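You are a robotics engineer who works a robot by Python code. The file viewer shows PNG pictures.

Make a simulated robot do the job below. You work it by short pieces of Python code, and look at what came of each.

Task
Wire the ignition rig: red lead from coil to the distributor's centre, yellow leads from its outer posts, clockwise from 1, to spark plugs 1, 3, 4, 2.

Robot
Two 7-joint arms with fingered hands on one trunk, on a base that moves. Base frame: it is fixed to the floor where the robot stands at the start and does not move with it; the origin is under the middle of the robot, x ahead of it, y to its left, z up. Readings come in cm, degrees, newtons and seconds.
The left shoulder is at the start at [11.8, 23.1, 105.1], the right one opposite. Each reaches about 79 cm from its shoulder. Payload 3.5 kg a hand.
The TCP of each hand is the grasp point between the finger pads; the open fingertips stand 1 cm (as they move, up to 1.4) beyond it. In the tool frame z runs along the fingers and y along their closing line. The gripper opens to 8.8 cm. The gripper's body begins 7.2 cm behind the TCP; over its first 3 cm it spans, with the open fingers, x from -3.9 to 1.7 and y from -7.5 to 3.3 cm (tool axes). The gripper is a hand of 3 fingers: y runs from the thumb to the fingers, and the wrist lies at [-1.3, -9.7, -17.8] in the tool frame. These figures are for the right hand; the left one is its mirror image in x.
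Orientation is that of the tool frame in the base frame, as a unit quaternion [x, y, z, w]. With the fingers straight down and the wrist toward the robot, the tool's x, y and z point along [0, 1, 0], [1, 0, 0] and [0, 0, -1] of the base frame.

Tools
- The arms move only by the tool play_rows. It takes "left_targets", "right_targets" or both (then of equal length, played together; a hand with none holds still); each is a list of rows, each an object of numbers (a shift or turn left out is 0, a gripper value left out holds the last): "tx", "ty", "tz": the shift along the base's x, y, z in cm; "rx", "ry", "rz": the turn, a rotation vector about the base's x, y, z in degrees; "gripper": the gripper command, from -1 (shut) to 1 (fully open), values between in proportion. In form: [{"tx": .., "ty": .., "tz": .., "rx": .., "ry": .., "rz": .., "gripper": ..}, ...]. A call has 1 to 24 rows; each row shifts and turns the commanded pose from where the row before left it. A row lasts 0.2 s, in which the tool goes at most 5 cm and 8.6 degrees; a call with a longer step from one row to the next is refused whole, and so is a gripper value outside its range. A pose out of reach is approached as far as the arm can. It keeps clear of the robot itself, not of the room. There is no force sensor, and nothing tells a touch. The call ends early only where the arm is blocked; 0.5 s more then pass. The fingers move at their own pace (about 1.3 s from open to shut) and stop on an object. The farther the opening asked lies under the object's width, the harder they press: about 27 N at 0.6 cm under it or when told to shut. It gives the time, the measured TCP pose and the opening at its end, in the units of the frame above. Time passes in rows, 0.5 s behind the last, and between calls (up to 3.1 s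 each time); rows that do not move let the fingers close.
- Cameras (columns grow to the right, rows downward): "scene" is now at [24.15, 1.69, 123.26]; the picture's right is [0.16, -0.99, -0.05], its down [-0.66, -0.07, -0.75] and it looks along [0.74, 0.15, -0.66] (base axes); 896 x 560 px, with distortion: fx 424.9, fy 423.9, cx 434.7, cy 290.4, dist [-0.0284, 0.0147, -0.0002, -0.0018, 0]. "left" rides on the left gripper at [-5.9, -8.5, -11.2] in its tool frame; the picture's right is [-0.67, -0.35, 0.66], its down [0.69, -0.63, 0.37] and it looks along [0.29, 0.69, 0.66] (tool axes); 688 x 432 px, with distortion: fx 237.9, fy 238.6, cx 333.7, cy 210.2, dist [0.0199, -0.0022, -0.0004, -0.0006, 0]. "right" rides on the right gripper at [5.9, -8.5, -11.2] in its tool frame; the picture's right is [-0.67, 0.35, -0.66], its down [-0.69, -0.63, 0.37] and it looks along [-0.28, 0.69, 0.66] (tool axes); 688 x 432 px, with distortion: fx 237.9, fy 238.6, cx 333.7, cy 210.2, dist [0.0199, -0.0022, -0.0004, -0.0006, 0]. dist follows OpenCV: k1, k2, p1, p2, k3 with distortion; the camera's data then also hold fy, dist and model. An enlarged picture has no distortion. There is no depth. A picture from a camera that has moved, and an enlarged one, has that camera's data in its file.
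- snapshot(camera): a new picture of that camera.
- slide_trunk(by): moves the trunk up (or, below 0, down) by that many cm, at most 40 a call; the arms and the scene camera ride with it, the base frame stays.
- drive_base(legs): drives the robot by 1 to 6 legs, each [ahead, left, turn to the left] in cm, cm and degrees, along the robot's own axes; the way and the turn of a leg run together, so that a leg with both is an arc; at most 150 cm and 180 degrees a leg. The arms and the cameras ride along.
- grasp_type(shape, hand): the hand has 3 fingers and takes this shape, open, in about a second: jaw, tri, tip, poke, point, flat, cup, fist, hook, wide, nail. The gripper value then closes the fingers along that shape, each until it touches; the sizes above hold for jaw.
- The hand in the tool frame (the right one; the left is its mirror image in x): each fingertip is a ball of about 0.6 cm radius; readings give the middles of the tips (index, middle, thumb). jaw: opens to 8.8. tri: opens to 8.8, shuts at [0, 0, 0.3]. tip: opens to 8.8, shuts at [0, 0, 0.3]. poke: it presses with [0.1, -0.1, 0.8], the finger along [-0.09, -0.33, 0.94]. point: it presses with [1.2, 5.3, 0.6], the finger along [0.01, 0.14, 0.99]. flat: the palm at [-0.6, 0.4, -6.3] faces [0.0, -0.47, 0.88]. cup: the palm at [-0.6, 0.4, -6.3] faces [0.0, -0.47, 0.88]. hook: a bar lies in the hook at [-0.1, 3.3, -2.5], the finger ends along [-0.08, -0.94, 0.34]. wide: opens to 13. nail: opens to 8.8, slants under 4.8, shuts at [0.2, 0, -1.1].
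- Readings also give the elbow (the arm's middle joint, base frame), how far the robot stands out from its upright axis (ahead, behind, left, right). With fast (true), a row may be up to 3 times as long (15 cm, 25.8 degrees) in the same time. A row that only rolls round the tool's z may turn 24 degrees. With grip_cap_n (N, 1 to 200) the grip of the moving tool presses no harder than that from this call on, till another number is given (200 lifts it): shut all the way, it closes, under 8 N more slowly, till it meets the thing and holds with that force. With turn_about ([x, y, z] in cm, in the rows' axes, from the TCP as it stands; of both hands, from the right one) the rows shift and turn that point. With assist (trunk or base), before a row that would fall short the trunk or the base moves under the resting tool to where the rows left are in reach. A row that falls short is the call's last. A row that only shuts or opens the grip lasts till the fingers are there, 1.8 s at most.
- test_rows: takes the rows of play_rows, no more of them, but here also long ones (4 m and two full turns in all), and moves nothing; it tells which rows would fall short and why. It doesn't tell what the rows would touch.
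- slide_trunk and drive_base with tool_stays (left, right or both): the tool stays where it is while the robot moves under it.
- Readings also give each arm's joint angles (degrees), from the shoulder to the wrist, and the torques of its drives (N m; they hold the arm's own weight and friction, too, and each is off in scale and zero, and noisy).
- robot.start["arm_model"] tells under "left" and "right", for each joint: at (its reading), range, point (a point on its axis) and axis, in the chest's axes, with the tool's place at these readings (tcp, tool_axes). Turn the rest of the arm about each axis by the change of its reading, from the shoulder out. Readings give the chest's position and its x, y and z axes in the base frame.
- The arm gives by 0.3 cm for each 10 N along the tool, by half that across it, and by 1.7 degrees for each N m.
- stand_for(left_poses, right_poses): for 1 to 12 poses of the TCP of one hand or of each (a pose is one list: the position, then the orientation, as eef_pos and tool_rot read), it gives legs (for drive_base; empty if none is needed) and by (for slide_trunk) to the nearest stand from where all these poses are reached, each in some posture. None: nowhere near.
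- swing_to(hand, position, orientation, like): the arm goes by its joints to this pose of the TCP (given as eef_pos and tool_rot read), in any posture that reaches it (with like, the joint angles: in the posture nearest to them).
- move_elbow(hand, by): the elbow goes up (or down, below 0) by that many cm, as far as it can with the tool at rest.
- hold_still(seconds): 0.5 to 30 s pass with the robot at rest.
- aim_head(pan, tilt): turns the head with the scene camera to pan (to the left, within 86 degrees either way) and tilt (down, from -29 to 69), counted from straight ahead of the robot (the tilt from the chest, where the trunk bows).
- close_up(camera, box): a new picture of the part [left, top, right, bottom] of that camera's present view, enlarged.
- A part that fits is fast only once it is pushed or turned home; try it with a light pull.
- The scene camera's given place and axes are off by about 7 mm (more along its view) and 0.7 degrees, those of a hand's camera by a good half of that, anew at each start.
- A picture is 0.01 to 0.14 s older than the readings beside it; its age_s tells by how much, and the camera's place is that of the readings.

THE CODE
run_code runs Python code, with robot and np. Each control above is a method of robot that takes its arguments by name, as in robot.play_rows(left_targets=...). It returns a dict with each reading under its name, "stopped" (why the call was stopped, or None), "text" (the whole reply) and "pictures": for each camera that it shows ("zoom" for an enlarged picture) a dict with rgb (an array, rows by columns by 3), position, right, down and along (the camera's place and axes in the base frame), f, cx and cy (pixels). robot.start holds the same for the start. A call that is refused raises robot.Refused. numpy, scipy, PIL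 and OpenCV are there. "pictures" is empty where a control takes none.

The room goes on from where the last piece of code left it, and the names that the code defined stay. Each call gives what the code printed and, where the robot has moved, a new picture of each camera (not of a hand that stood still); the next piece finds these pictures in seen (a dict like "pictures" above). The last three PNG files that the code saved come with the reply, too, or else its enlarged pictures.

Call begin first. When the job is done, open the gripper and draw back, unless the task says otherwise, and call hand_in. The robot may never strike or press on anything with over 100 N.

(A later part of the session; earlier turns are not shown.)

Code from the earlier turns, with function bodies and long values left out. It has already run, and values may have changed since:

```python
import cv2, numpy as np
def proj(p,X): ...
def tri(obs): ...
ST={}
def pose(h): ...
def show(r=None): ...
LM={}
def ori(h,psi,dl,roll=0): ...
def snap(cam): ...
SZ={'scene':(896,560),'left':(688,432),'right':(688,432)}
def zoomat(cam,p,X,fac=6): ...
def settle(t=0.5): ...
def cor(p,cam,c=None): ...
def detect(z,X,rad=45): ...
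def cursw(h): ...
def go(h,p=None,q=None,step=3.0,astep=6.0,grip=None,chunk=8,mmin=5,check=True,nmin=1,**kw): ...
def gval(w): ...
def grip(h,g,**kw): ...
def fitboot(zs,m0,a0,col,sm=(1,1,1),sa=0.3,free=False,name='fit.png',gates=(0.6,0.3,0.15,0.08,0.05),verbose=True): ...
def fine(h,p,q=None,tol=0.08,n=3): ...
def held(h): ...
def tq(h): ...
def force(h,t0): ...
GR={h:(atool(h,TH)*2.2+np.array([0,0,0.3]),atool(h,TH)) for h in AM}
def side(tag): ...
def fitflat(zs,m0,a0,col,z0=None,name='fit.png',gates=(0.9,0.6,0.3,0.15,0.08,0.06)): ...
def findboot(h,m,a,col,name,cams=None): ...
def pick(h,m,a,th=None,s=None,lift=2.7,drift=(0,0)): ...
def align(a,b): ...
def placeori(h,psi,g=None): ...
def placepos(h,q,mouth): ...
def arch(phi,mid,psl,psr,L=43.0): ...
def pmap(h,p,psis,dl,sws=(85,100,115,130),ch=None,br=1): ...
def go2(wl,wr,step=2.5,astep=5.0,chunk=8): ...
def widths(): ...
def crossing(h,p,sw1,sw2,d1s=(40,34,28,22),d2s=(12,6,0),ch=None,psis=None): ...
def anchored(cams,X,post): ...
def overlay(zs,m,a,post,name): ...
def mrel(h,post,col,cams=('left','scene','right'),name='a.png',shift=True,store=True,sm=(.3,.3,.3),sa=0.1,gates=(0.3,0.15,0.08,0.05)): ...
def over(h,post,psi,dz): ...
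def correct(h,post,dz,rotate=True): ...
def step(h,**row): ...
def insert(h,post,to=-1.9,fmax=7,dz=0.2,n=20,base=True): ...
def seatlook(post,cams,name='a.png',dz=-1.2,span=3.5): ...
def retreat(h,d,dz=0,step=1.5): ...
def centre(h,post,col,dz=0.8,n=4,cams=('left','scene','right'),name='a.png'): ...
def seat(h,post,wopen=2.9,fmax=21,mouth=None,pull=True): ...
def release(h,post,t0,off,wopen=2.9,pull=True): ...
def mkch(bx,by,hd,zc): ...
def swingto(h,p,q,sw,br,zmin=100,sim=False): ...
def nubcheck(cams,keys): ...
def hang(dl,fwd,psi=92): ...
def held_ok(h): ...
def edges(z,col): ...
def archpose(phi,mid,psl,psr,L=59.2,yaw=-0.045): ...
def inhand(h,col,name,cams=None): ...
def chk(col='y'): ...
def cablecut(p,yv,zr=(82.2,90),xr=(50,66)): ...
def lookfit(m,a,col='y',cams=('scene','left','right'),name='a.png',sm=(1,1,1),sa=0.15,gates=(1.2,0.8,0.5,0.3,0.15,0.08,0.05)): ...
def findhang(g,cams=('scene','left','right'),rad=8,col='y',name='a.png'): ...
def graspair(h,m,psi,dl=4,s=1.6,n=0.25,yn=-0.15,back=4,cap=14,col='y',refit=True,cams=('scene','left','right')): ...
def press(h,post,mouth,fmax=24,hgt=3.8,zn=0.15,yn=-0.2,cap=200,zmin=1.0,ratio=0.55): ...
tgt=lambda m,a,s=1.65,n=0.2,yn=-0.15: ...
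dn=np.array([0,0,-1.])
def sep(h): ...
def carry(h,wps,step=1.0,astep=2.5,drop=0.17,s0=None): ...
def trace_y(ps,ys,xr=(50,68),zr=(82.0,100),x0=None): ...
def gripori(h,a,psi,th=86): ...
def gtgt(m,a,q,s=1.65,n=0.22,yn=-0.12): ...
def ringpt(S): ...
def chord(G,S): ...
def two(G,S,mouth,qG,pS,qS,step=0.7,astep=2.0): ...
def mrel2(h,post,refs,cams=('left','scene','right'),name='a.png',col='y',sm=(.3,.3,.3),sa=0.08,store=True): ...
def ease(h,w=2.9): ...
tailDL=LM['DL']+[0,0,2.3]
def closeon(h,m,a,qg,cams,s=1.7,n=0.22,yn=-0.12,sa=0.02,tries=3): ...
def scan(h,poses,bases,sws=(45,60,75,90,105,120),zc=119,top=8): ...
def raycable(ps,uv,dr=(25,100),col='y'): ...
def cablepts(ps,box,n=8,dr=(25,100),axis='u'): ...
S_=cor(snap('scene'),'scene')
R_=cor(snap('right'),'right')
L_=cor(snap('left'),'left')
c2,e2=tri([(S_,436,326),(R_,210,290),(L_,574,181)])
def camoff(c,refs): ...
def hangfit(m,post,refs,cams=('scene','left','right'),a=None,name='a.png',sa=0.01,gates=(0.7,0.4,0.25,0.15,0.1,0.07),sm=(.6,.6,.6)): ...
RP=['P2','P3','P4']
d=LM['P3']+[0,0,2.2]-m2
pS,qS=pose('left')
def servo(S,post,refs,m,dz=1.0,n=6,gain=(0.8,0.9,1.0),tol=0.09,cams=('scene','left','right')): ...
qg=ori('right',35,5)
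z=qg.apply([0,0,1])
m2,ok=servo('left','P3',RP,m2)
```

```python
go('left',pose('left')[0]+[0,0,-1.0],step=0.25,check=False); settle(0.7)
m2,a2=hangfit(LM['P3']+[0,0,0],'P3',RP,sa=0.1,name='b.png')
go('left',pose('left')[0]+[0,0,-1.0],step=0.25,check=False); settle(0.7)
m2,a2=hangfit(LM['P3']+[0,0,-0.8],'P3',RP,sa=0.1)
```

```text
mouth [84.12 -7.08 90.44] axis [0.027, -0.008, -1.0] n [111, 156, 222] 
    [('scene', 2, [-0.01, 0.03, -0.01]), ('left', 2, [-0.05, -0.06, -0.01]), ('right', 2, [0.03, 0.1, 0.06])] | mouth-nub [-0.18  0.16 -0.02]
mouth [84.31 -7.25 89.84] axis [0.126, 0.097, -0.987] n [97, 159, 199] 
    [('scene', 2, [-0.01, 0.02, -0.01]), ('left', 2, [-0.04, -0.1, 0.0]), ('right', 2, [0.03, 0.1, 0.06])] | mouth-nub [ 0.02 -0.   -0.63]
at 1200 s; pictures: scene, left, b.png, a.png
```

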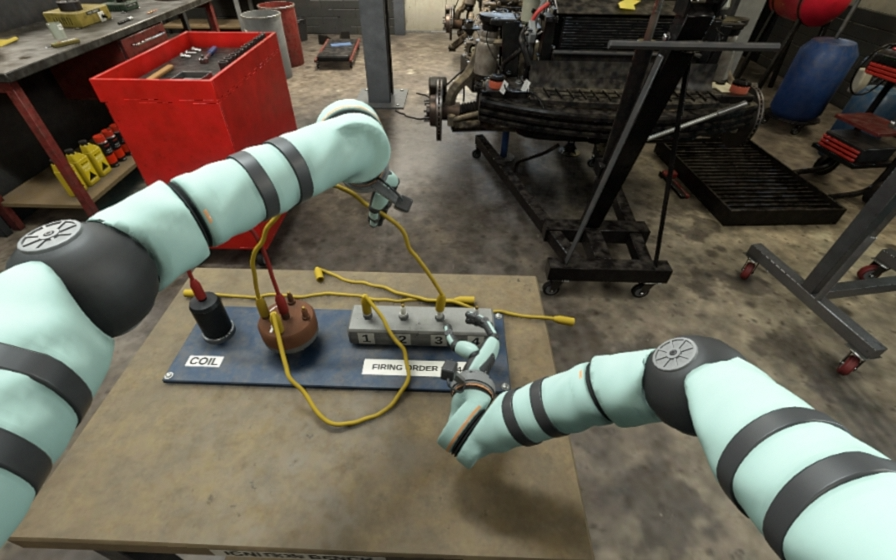

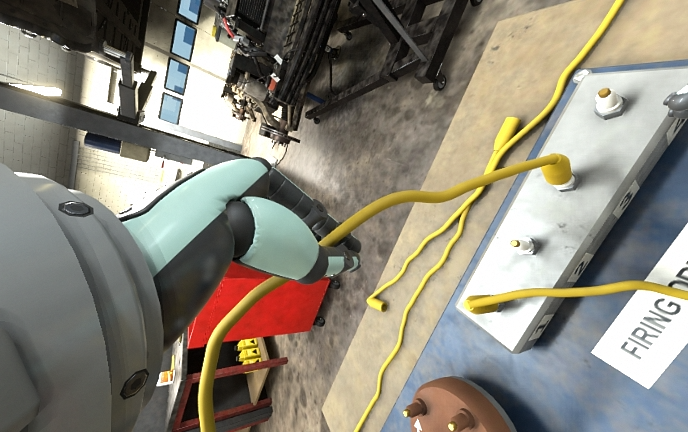

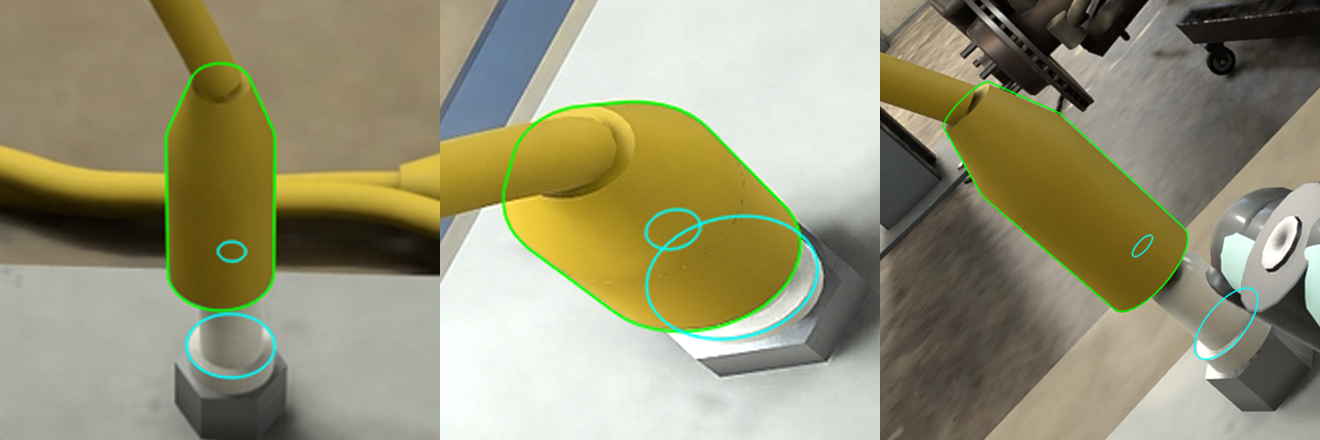

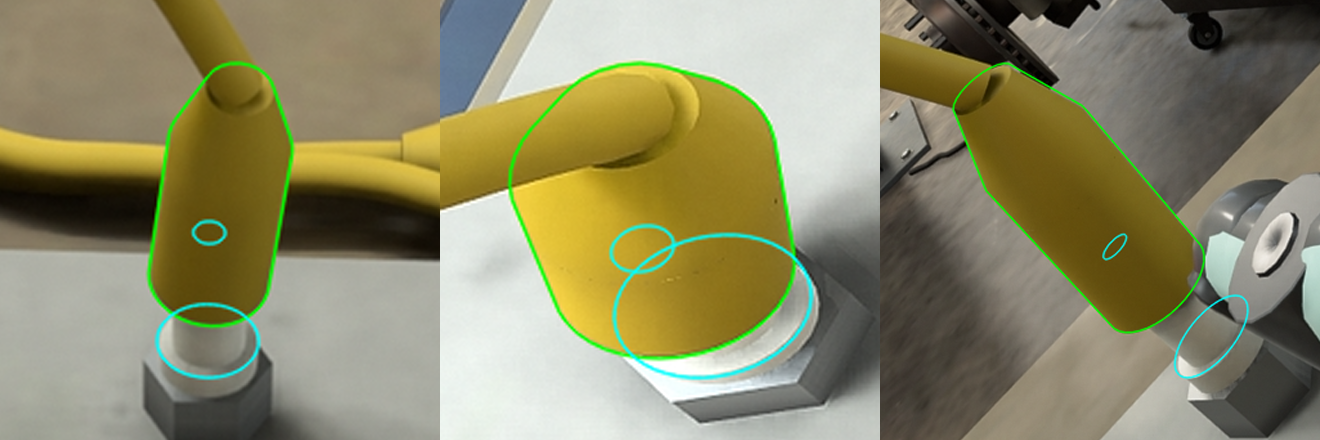

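```python
def upright(S,post,refs,m,a,n=4,cams=('scene','left','right')):
    for i in range(n):
        if np.linalg.norm(a[:2])<0.05: break
        go(S,pose(S)[0]+np.r_[a[:2]*4.2*0.8,0],step=0.3,check=False); settle(0.7)
        m,a=hangfit(m,post,refs,a=a,sa=0.15,cams=cams)
    return m,a
m2,a2=upright('left','P3',RP,m2,a2)
h='right'; qg=ori(h,35,5); z=qg.apply([0,0,1]); mm=np.r_[LM['P3'][:2],m2[2]]
T=gtgt(mm,dn,qg,s=1.85,n=0.22)
go(h,T-3*z+[0,0,0.8],qg,step=1); go(h,T,qg,step=0.6); print(fine(h,T,qg,n=3))
m3,a3=hangfit(m2,'P3',RP,a=a2,sa=0.1,name='b.png'); p_,q_=pose(h); print('tool',q_.inv().apply(m3-1.85*a3-p_)); show()
```

```text
mouth [84.31 -7.25 89.84] axis [0.061, 0.045, -0.997] n [105, 155, 193] 
    [('scene', 2, [-0.01, 0.02, -0.01]), ('left', 2, [-0.04, -0.03, -0.01]), ('right', 2, [0.03, 0.1, 0.06])] | mouth-nub [ 0.01 -0.   -0.62]
mouth [84.31 -7.25 89.84] axis [0.018, 0.007, -1.0] n [109, 157, 205] 
    [('scene', 2, [-0.02, 0.03, -0.02]), ('left', 2, [-0.09, -0.07, -0.02]), ('right', 2, [0.03, 0.1, 0.06])] | mouth-nub [ 0.02 -0.01 -0.62]
[ 0.04  0.15 -0.16]
mouth [84.33 -7.27 89.8 ] axis [0.004, 0.007, -1.0] n [106, 158, 163] 
    [('scene', 2, [-0.02, 0.02, -0.02]), ('left', 2, [-0.1, -0.07, -0.02]), ('right', 2, [0.07, 0.16, 0.15])] | mouth-nub [ 0.03 -0.02 -0.66]
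tool [0.11 0.02 0.09]
left [ 86.55   3.56 107.67] x [0.25 0.93 0.26] y [ 0.96 -0.26  0.  ] z [ 0.07  0.25 -0.96] w 0.03 q [88.8, 28.7, -68.3, 51.9, 80.1, -73.6, 41.7] elb [51.09, 16.76, 124.67]
right [84.23 -7.32 91.55] x [0.07 0.05 1.  ] y [ 0.58 -0.81  0.  ] z [ 0.81  0.58 -0.09] w 3.01 q [74.4, 3.6, -117.9, 44.1, 20.0, -80.2, -113.9] elb [50.98, -26.95, 111.22]
t 1208.8 base [18.56, -12.71, 5.1] chest [17.52, -12.61, 123.27] trunk [-30.6, 14.8] out [72.8, 25.6, 33.4, 30.9]
at 1209 s; pictures: scene, right, left, a.png, b.png
```

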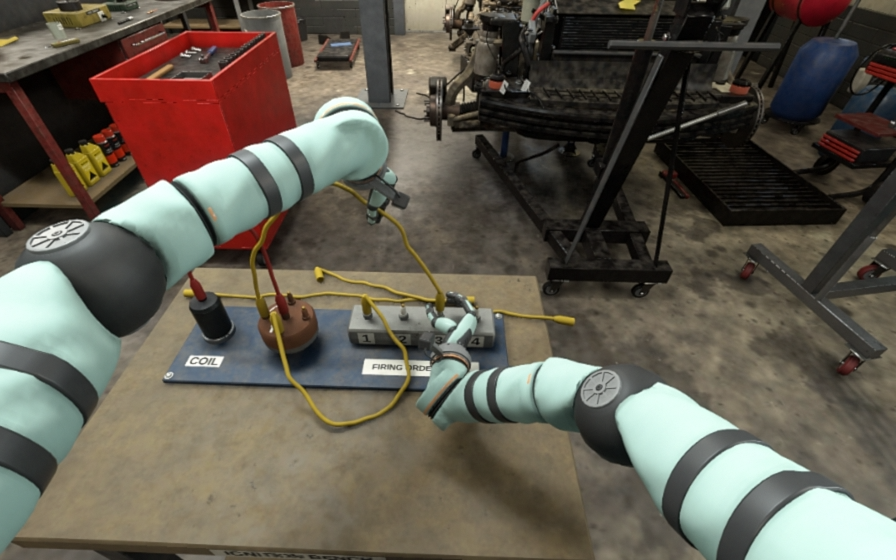

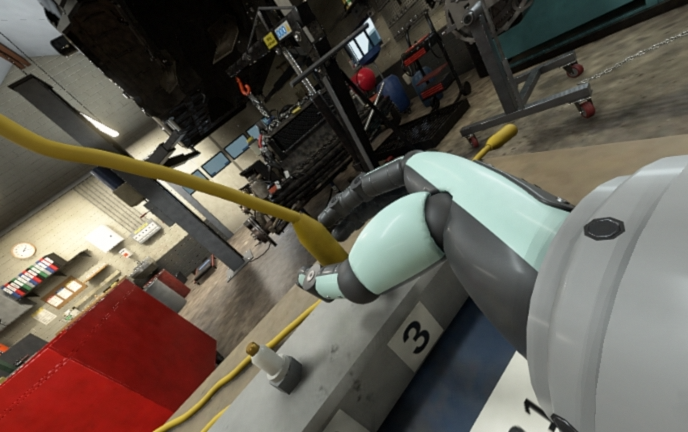

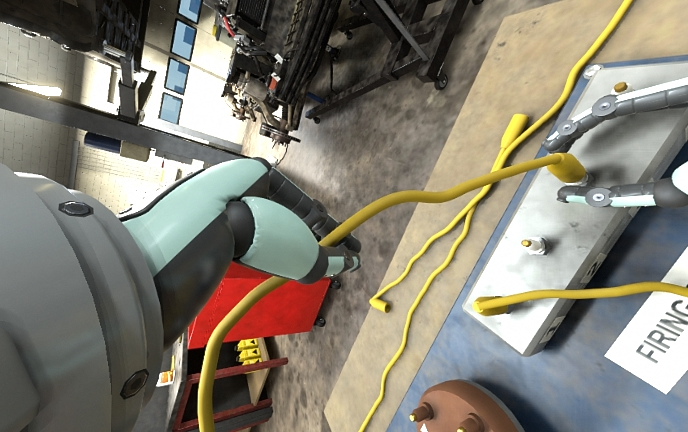

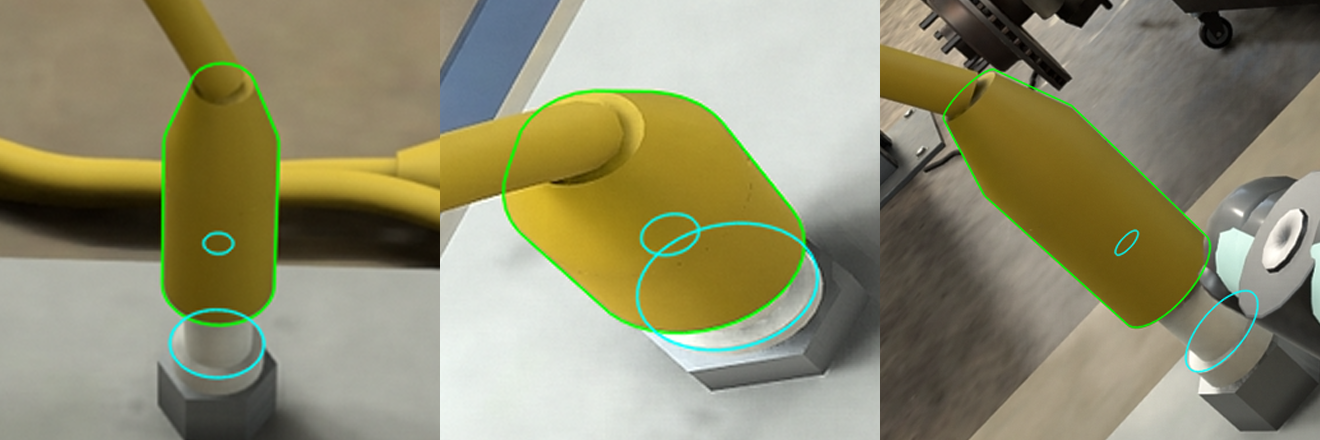

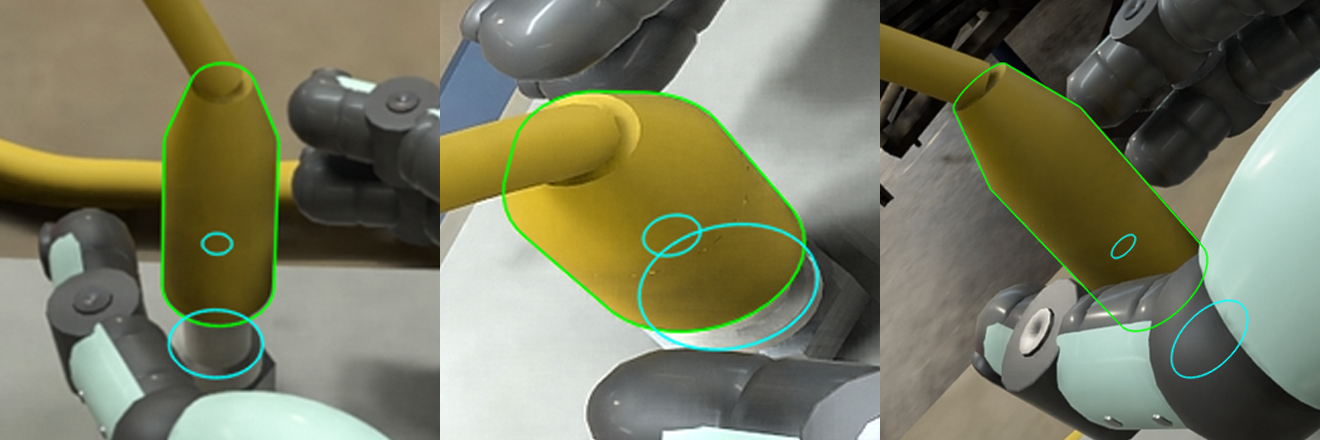

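```python
h='right'
grip(h,-1,grip_cap_n=14); settle(0.6); p_,q_=pose(h); GR[h]=(q_.inv().apply(m3-p_),q_.inv().apply(dn)); print(sep(h),ST[h+'_fingertips'])
insert(h,'P3',fmax=6.5)
m4,a4=hangfit(held(h)[0],'P3',RP,sa=0.05,name='a.png',sm=(.3,.3,.3),gates=(0.4,0.25,0.15,0.1,0.07))
ease(h)
step('left',tz=-0.8)
t0,off=press(h,'P3',m4[2]-LM['P3'][2],zn=0.15,yn=-0.05,fmax=21)
zs=seatlook('P3',('left','scene','right'),name='b.png',dz=0.3,span=7)
```

```text
2.24 [[0.72, 0.82, 0.25], [-0.65, 1.02, 0.36], [0.0, -1.32, 0.31]]
   [ 0.12 -0.06 -0.77] [-0.  0. -0.] 0.7
   [ 0.13 -0.04 -0.78] [ 1.45 -0.45  1.4 ] 0.7
   [ 0.11 -0.02 -0.88] [ 2.81 -0.61  3.92] 0.7
   [ 0.04 -0.06 -1.05] [ 3.98 -0.54  6.52] 0.69
mouth [84.29 -7.24 89.62] axis [0.147, 0.022, -0.989] n [66, 98, 137] 
    [('scene', 2, [-0.01, 0.03, -0.01]), ('left', 2, [-0.09, -0.08, -0.02]), ('right', 1, [0.03, -0.02, 0.05])] | mouth-nub [-0.    0.   -0.84]
eased [ 2.88 -0.54  1.43]
fine [-0.18  0.19  0.17]
0.02 [[0.69, -0.22, 0.23], [-0.7, 0.53, 0.18], [-0.06, -0.1, 0.05]] [4.06 1.09 2.9 ]
   [0.03 0.18 3.01] [4.39 2.92 6.59] side y,z 0.2 5.3 0.02
   [0.04 0.18 2.96] [ 7.24  4.42 10.65] side y,z 0.6 8.5 0.02
side force
at 1227 s; pictures: scene, right, left, a.png, b.png
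```

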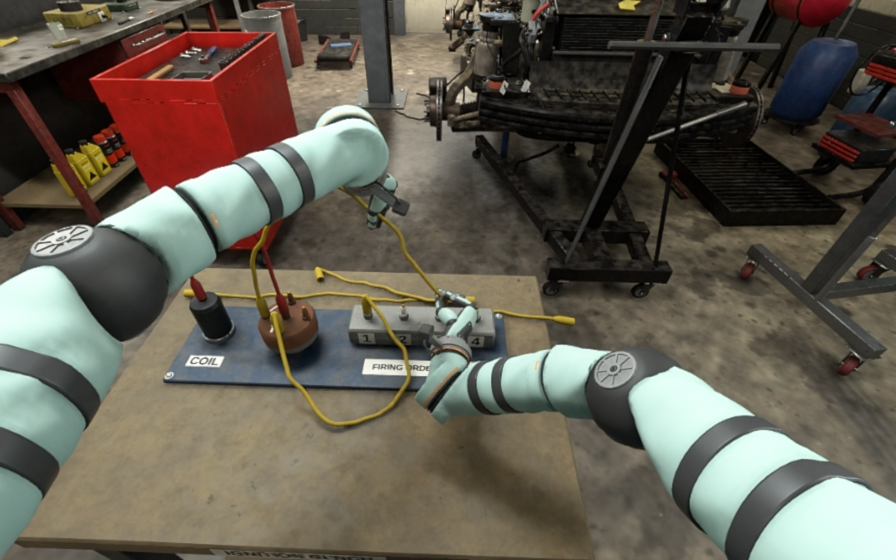

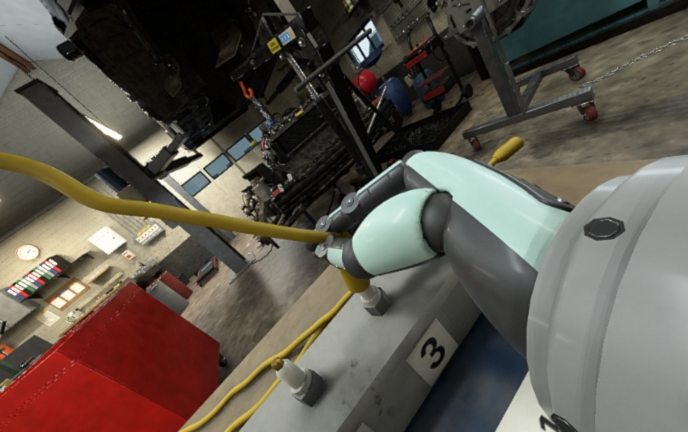

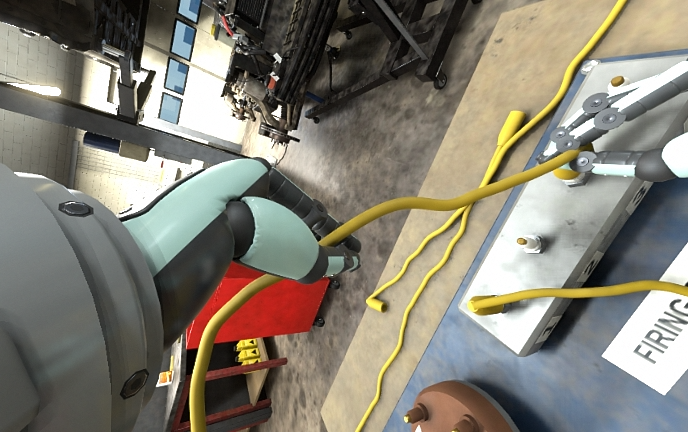

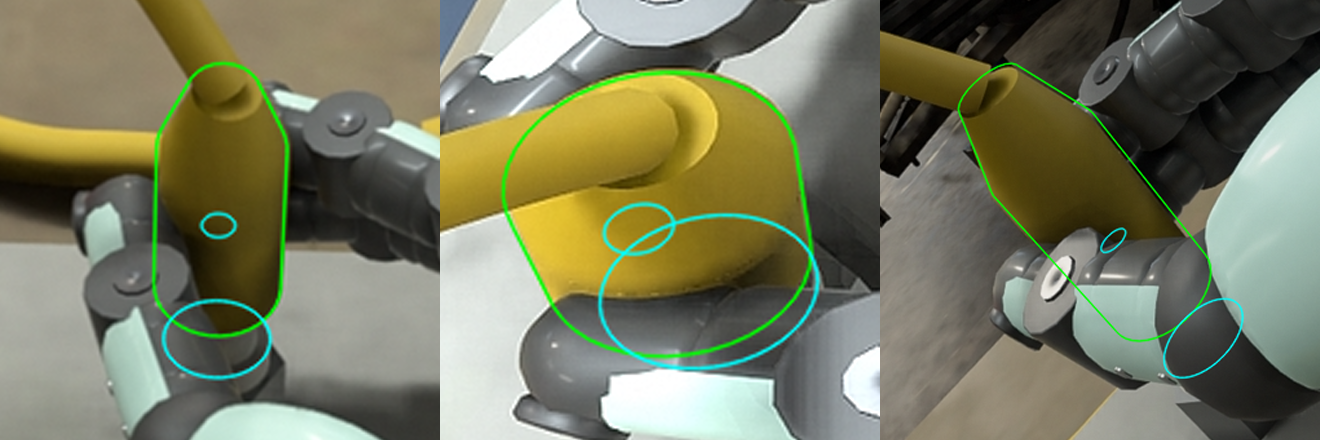

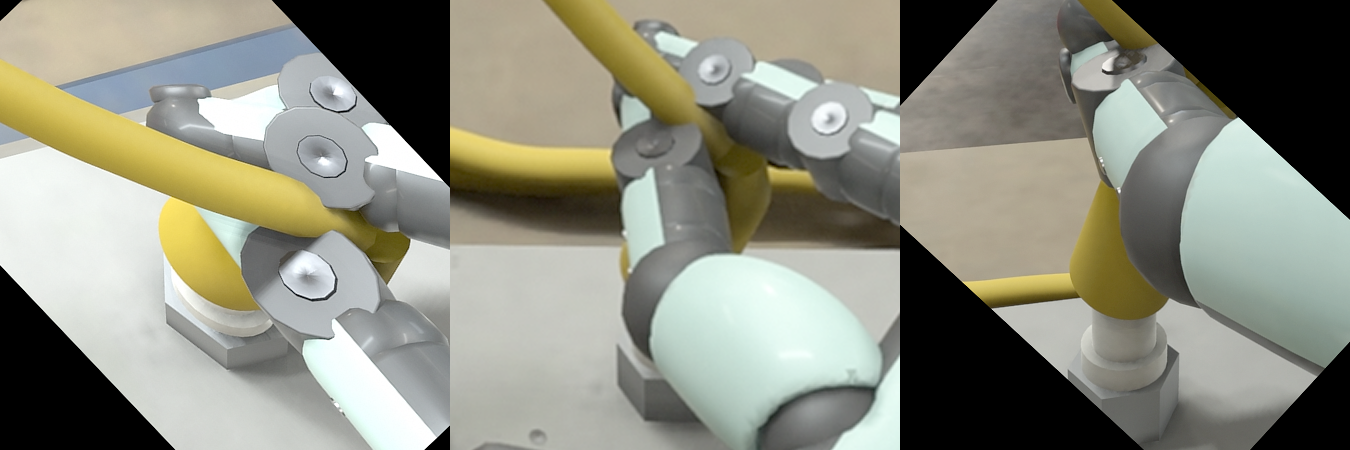

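```python
h='right'
step(h,tz=0.4); grip(h,1); grip(h,gval(3.2)); settle()
p_,q_=pose(h); go(h,p_-4.5*q_.apply([0,0,1])+[0,0,-0.8],step=0.7,check=False)
step('left',tz=0.5); step('left',tz=0.4); settle(1)
m2,a2=hangfit(LM['P3']+[0,0,-0.6],'P3',RP,a=np.array([0.15,0.1,-0.98]),sa=0.3,gates=(1.0,0.7,0.4,0.25,0.15,0.1,0.07)); show()
```

```text
mouth [84.3  -7.25 89.85] axis [0.019, 0.006, -1.0] n [110, 155, 150] 
    [('scene', 1, [0.0, 0.03, 0.01]), ('left', 2, [-0.0, -0.07, 0.01]), ('right', 1, [0.01, 0.02, 0.05])] | mouth-nub [ 0.01 -0.01 -0.61]
left [ 86.62   3.61 107.81] x [0.26 0.93 0.26] y [ 0.96 -0.26 -0.  ] z [ 0.07  0.25 -0.96] w 0.03 q [89.8, 29.1, -70.2, 51.9, 81.5, -72.9, 41.9] elb [51.05, 17.12, 124.86]
right [ 80.47 -10.07  92.98] x [0.07 0.05 1.  ] y [ 0.58 -0.81  0.  ] z [ 0.81  0.58 -0.09] w 2.99 q [76.9, 14.8, -115.2, 68.5, 23.5, -97.3, -108.6] elb [53.68, -31.93, 113.66]
t 1234.3 base [18.56, -12.71, 5.1] chest [17.64, -12.7, 123.06] trunk [-30.6, 14.8] out [72.8, 25.6, 33.3, 30.5]
at 1234 s; pictures: scene, right, left, a.png
```

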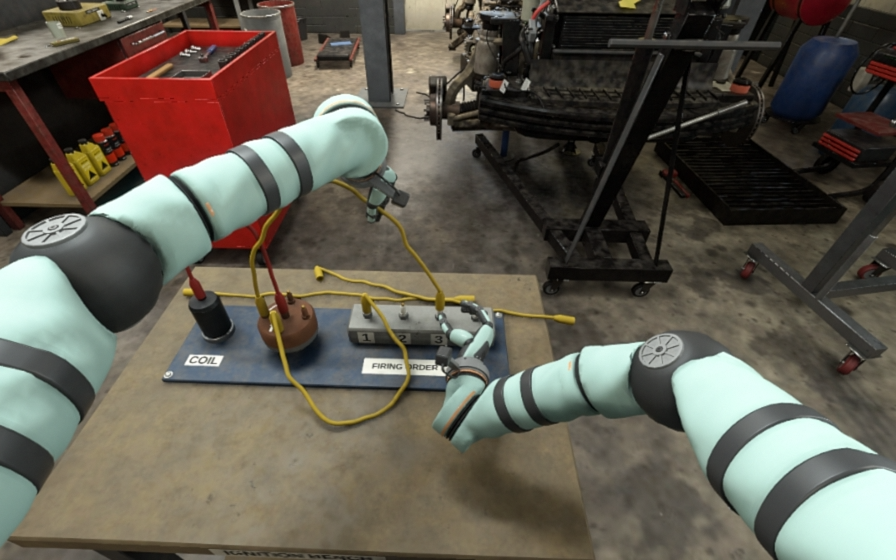

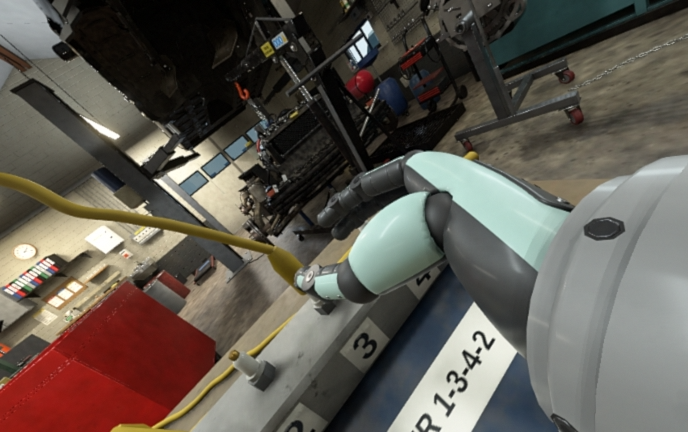

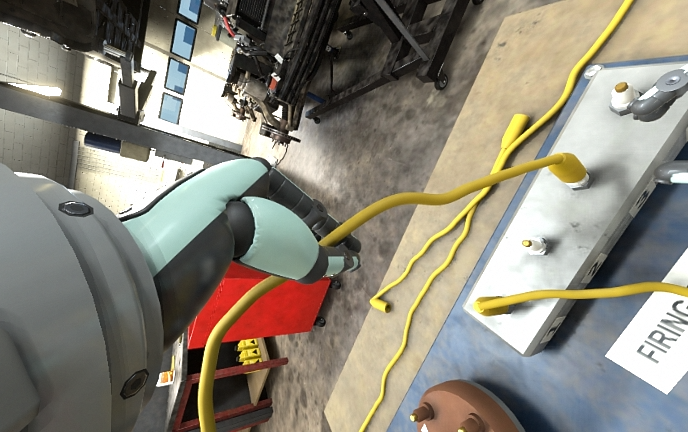

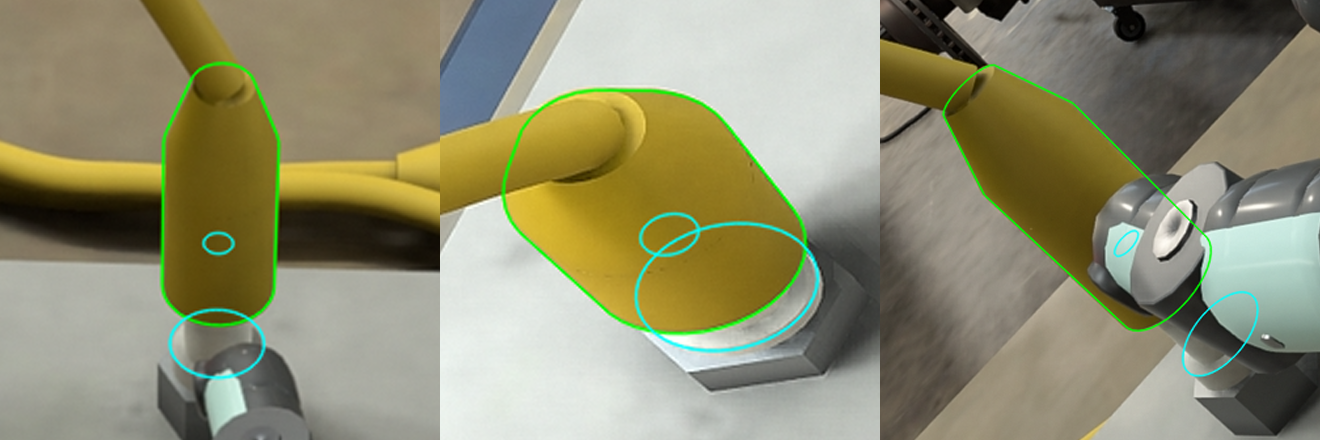

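```python
h='right'; qg=ori(h,35,5); z=qg.apply([0,0,1]); mm=np.r_[LM['P3'][:2],m2[2]]
T=gtgt(mm,dn,qg,s=1.7,n=0.36,yn=-0.1)
go(h,T-2*z+[0,0,0.3],qg,step=1); go(h,T,qg,step=0.5); print(fine(h,T,qg,n=4,tol=0.08))
p_,q_=pose(h); print('tool',q_.inv().apply(mm+[0,0,1.7]-p_))
t0=tq(h); grip(h,-1,grip_cap_n=14); settle(0.6); print(sep(h),ST[h+'_fingertips'],force(h,t0))
m3,a3=hangfit(m2,'P3',RP,a=a2,sa=0.1,sm=(.2,.2,.2),gates=(0.4,0.25,0.15,0.1,0.07)); p_,q_=pose(h); print('tool',q_.inv().apply(m3-1.7*a3-p_),q_.inv().apply(a3))
```

```text
[ 0.02 -0.07 -0.26]
tool [ 0.26 -0.17  0.36]
2.27 [[0.94, 0.8, 0.45], [-0.67, 1.0, 0.28], [0.05, -1.37, 0.32]] [ 0.13  0.36 -0.23]
mouth [84.31 -7.25 89.83] axis [0.088, -0.056, -0.995] n [80, 100, 135] 
    [('scene', 2, [-0.01, 0.03, -0.01]), ('left', 2, [-0.01, -0.06, 0.0]), ('right', 1, [-0.0, 0.03, 0.02])] | mouth-nub [ 0.01 -0.01 -0.63]
tool [ 0.24 -0.3   0.3 ] [-0.99  0.09  0.13]
at 1244 s; pictures: scene, right, a.png
```

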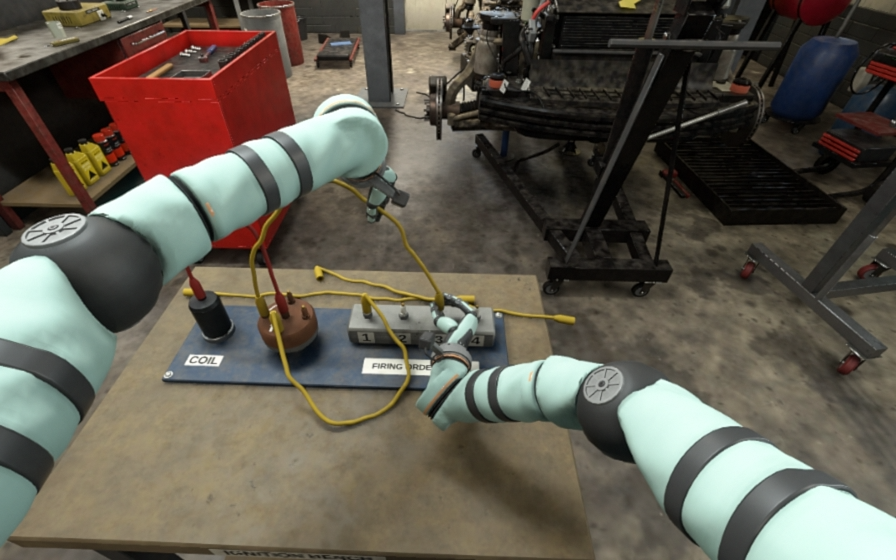

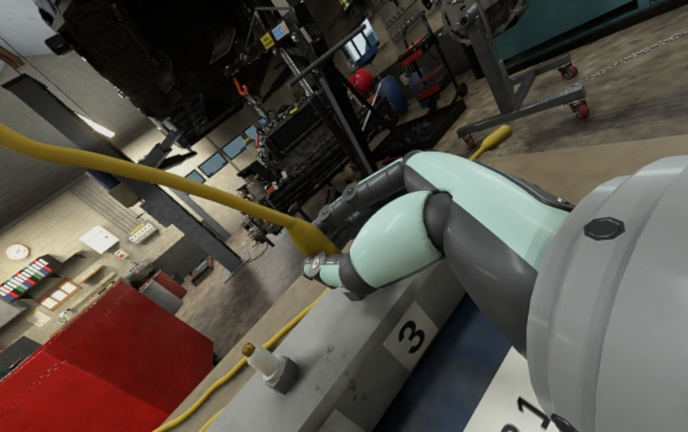

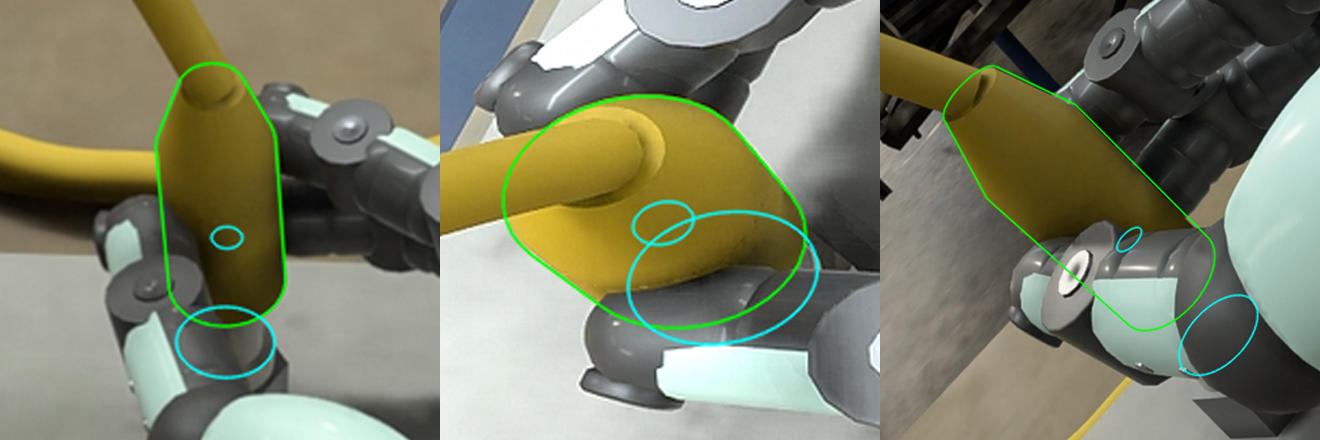

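```python
h='right'; p_,q_=pose(h); GR[h]=(q_.inv().apply(m3-p_),q_.inv().apply(a3))
correct(h,'P3',-0.65,rotate=True)
m3,a3=hangfit(m3,'P3',RP,a=dn,sa=0.1,sm=(.2,.2,.2),gates=(0.4,0.25,0.15,0.1,0.07),name='b.png')
p_,q_=pose(h); GR[h]=(q_.inv().apply(m3-p_),q_.inv().apply(a3))
if np.linalg.norm(a3[:2])<0.07:
    insert(h,'P3',fmax=7.5)
    m4,a4=hangfit(held(h)[0],'P3',RP,sa=0.05,name='a.png',sm=(.3,.3,.3),gates=(0.4,0.25,0.15,0.1,0.07)); print(sep(h),ST[h+'_fingertips'])
```

```text
mouth [84.25 -7.22 90.06] axis [0.016, -0.023, -1.0] n [58, 105, 132] 
    [('scene', 2, [-0.01, 0.03, -0.01]), ('left', 2, [-0.0, -0.07, 0.01]), ('right', 0, [0.0, 0.0, 0.0])] | mouth-nub [-0.05  0.02 -0.41]
   [ 0.14  0.12 -0.66] [0. 0. 0.] 0.86
   [-0.03  0.03 -0.75] [1.25 1.18 1.35] 0.86
   [ 0.11  0.07 -0.84] [-0.24  2.19  2.55] 0.8
   [-0.13  0.09 -1.03] [2.51 1.47 4.83] 0.79
   [ 0.03  0.11 -1.26] [2.83 3.08 3.98] 0.79
   [-0.02  0.06 -1.46] [2.97 2.81 5.25] 0.79
   [-0.07  0.11 -1.47] [3.4  3.6  7.71] 0.79
mouth [84.28 -7.27 89.28] axis [-0.013, -0.036, -0.999] n [60, 102, 94] 
    [('scene', 2, [-0.0, 0.03, -0.0]), ('left', 2, [-0.02, 0.03, -0.01]), ('right', 1, [-0.01, -0.01, -0.02])] | mouth-nub [-0.01 -0.03 -1.19]
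2.49 [[0.9, 0.82, 0.47], [-0.64, 1.02, 0.31], [0.13, -1.57, 0.32]]
at 1249 s; pictures: scene, right, b.png, a.png
```

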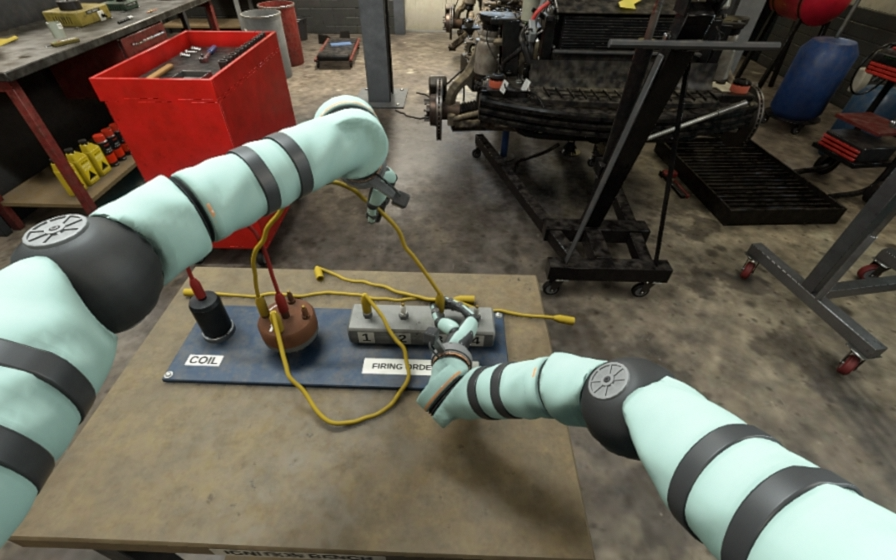

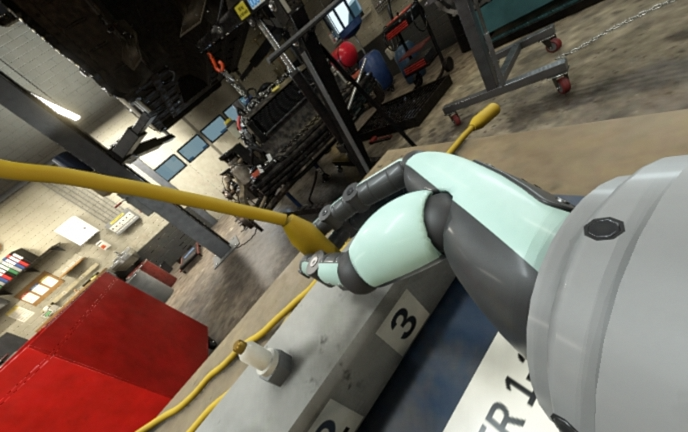

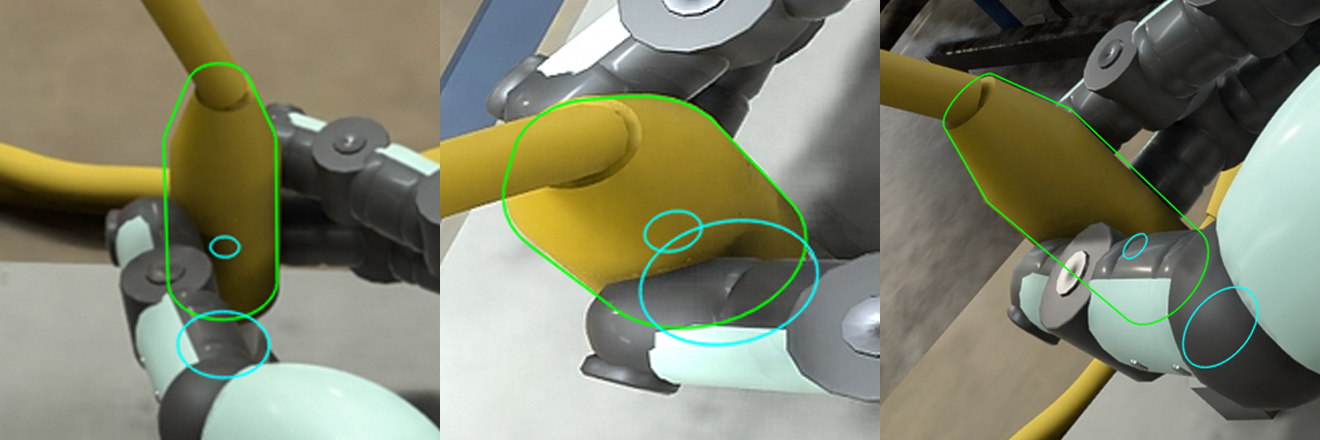

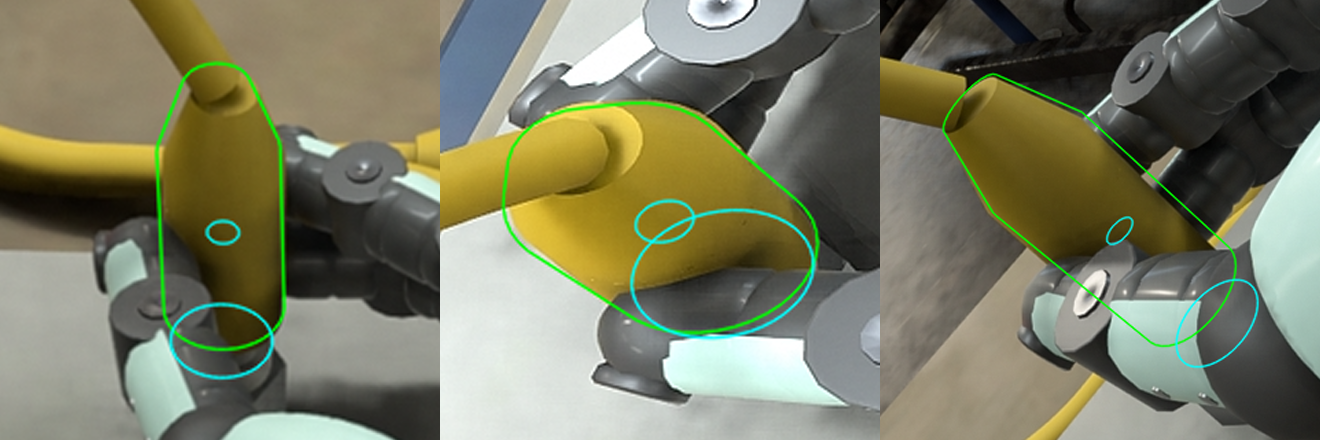

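```python
h='right'; step('left',tz=-0.6); step('left',tz=-0.6)
ease(h,3.1)
p_,q_=pose(h); go(h,p_+[0,0,0.8],ori(h,35,5),step=0.5,astep=3,check=False); settle()
m4,a4=hangfit(m4,'P3',RP,sa=0.05,name='a.png',sm=(.3,.3,.3),gates=(0.4,0.25,0.15,0.1,0.07))
if m4[2]-LM['P3'][2]<-1.05 and np.linalg.norm(a4[:2])<0.07:
    t0,off=press(h,'P3',m4[2]-LM['P3'][2],zn=0.3,yn=-0.15,fmax=21)
zs=seatlook('P3',('left','scene','right'),name='b.png',dz=0.3,span=7)
```

```text
eased [1.83 1.72 1.16]
mouth [84.31 -7.25 89.06] axis [0.035, 0.009, -0.999] n [104, 153, 142] 
    [('scene', 2, [-0.02, 0.03, -0.02]), ('left', 2, [0.03, -0.06, 0.02]), ('right', 1, [-0.02, 0.03, -0.01])] | mouth-nub [ 0.02 -0.01 -1.4 ]
fine [-0.01  0.04 -0.07]
0.74 [[0.57, 0.64, 0.31], [-0.68, 1.13, 0.27], [0.0, -0.99, 0.12]] [1.04 0.42 2.59]
   [ 0.09 -0.1   2.42] [ 5.17 -1.21  4.97] side y,z 4.0 3.5 0.51
   [ 0.08 -0.12  2.39] [ 6.26 -0.92  8.49] side y,z 4.4 4.6 0.5
   [ 0.09 -0.17  2.38] [ 6.83 -0.39 11.89] side y,z 4.3 5.3 0.49
   [ 0.04 -0.09  2.22] [ 8.14 -0.61 14.71] side y,z 5.2 6.3 0.46
side force
at 1268 s; pictures: scene, right, left, a.png, b.png
```

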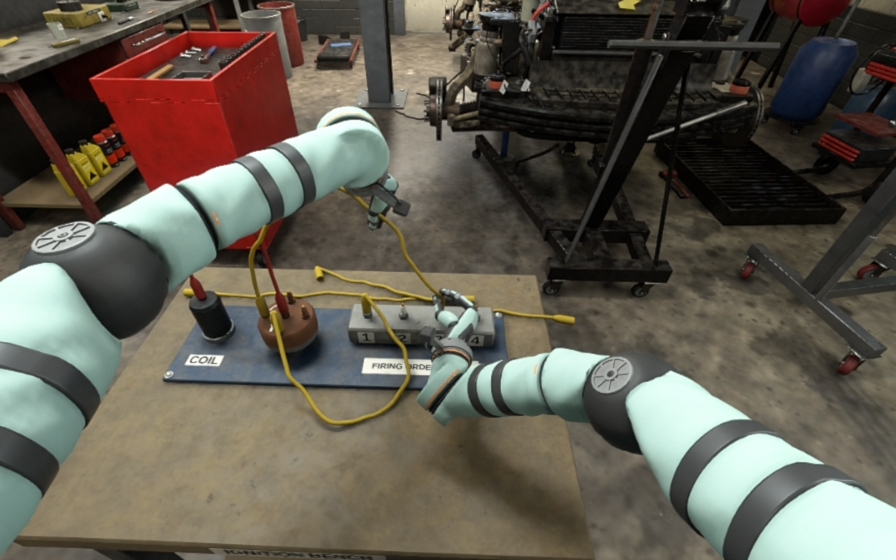

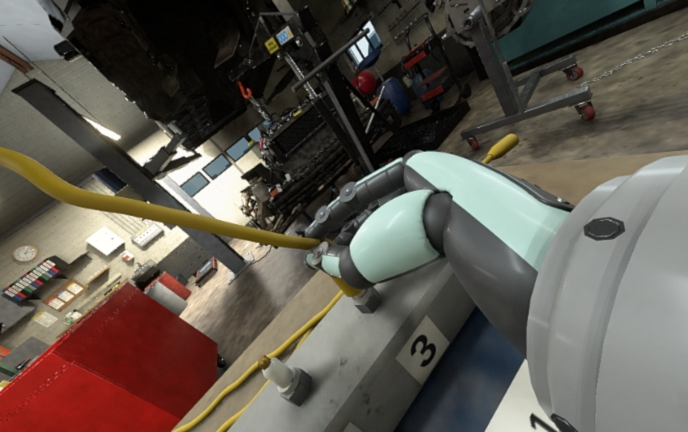

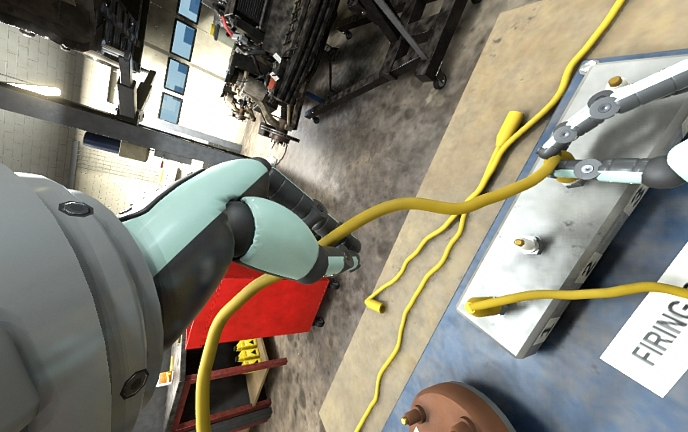

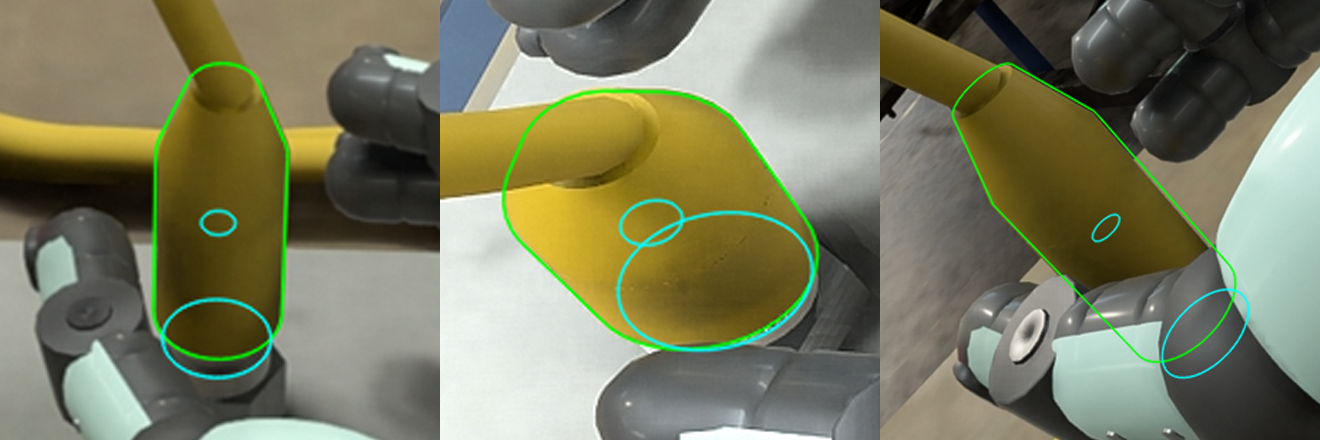

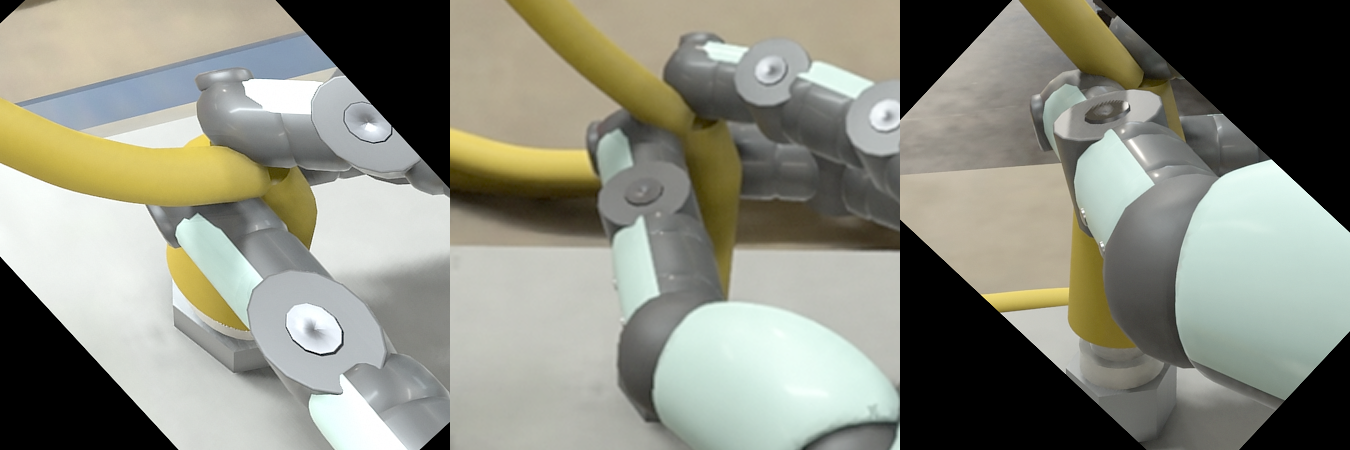

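```python
h='right'
release(h,'P3',t0,off,pull=False)
t0,off=press(h,'P3',-1.45,zn=0.55,yn=-0.15,fmax=22,ratio=0.65)
zs=seatlook('P3',('left','scene','right'),name='b.png',dz=0.3,span=7)
```

```text
pull [ 0.15 -0.17  2.38] [ 2.46 -1.87  1.83]
fine [ 0.05  0.04 -0.08]
0.43 [[0.84, 0.67, 0.4], [-0.71, 1.23, 0.26], [0.0, -0.86, 0.21]] [ 0.64 -1.04  3.82]
   [-0.03  0.03  2.37] [2.89 0.08 5.46] side y,z 1.6 2.4 0.32
   [-0.16  0.01  2.29] [ 3.04 -1.24  7.75] side y,z 2.8 1.8 0.32
   [-0.01  0.04  2.22] [ 1.42  0.97 10.  ] side y,z 0.0 1.7 0.33
   [-0.04  0.01  2.11] [ 1.27  1.06 12.7 ] side y,z -0.1 1.6 0.31
   [-0.16 -0.08  1.98] [ 3.14  0.11 13.14] side y,z 1.7 2.6 0.22
   [-0.03 -0.04  1.83] [ 0.52 -0.57 14.74] side y,z 0.8 0.1 0.26
   [ 0.   -0.11  1.91] [ 1.6  -2.21 19.05] side y,z 2.7 0.0 0.33
   [ 0.1  -0.23  1.75] [ 2.32 -3.11 22.12] side y,z 3.9 0.1 0.32
at 1282 s; pictures: scene, right, b.png
```

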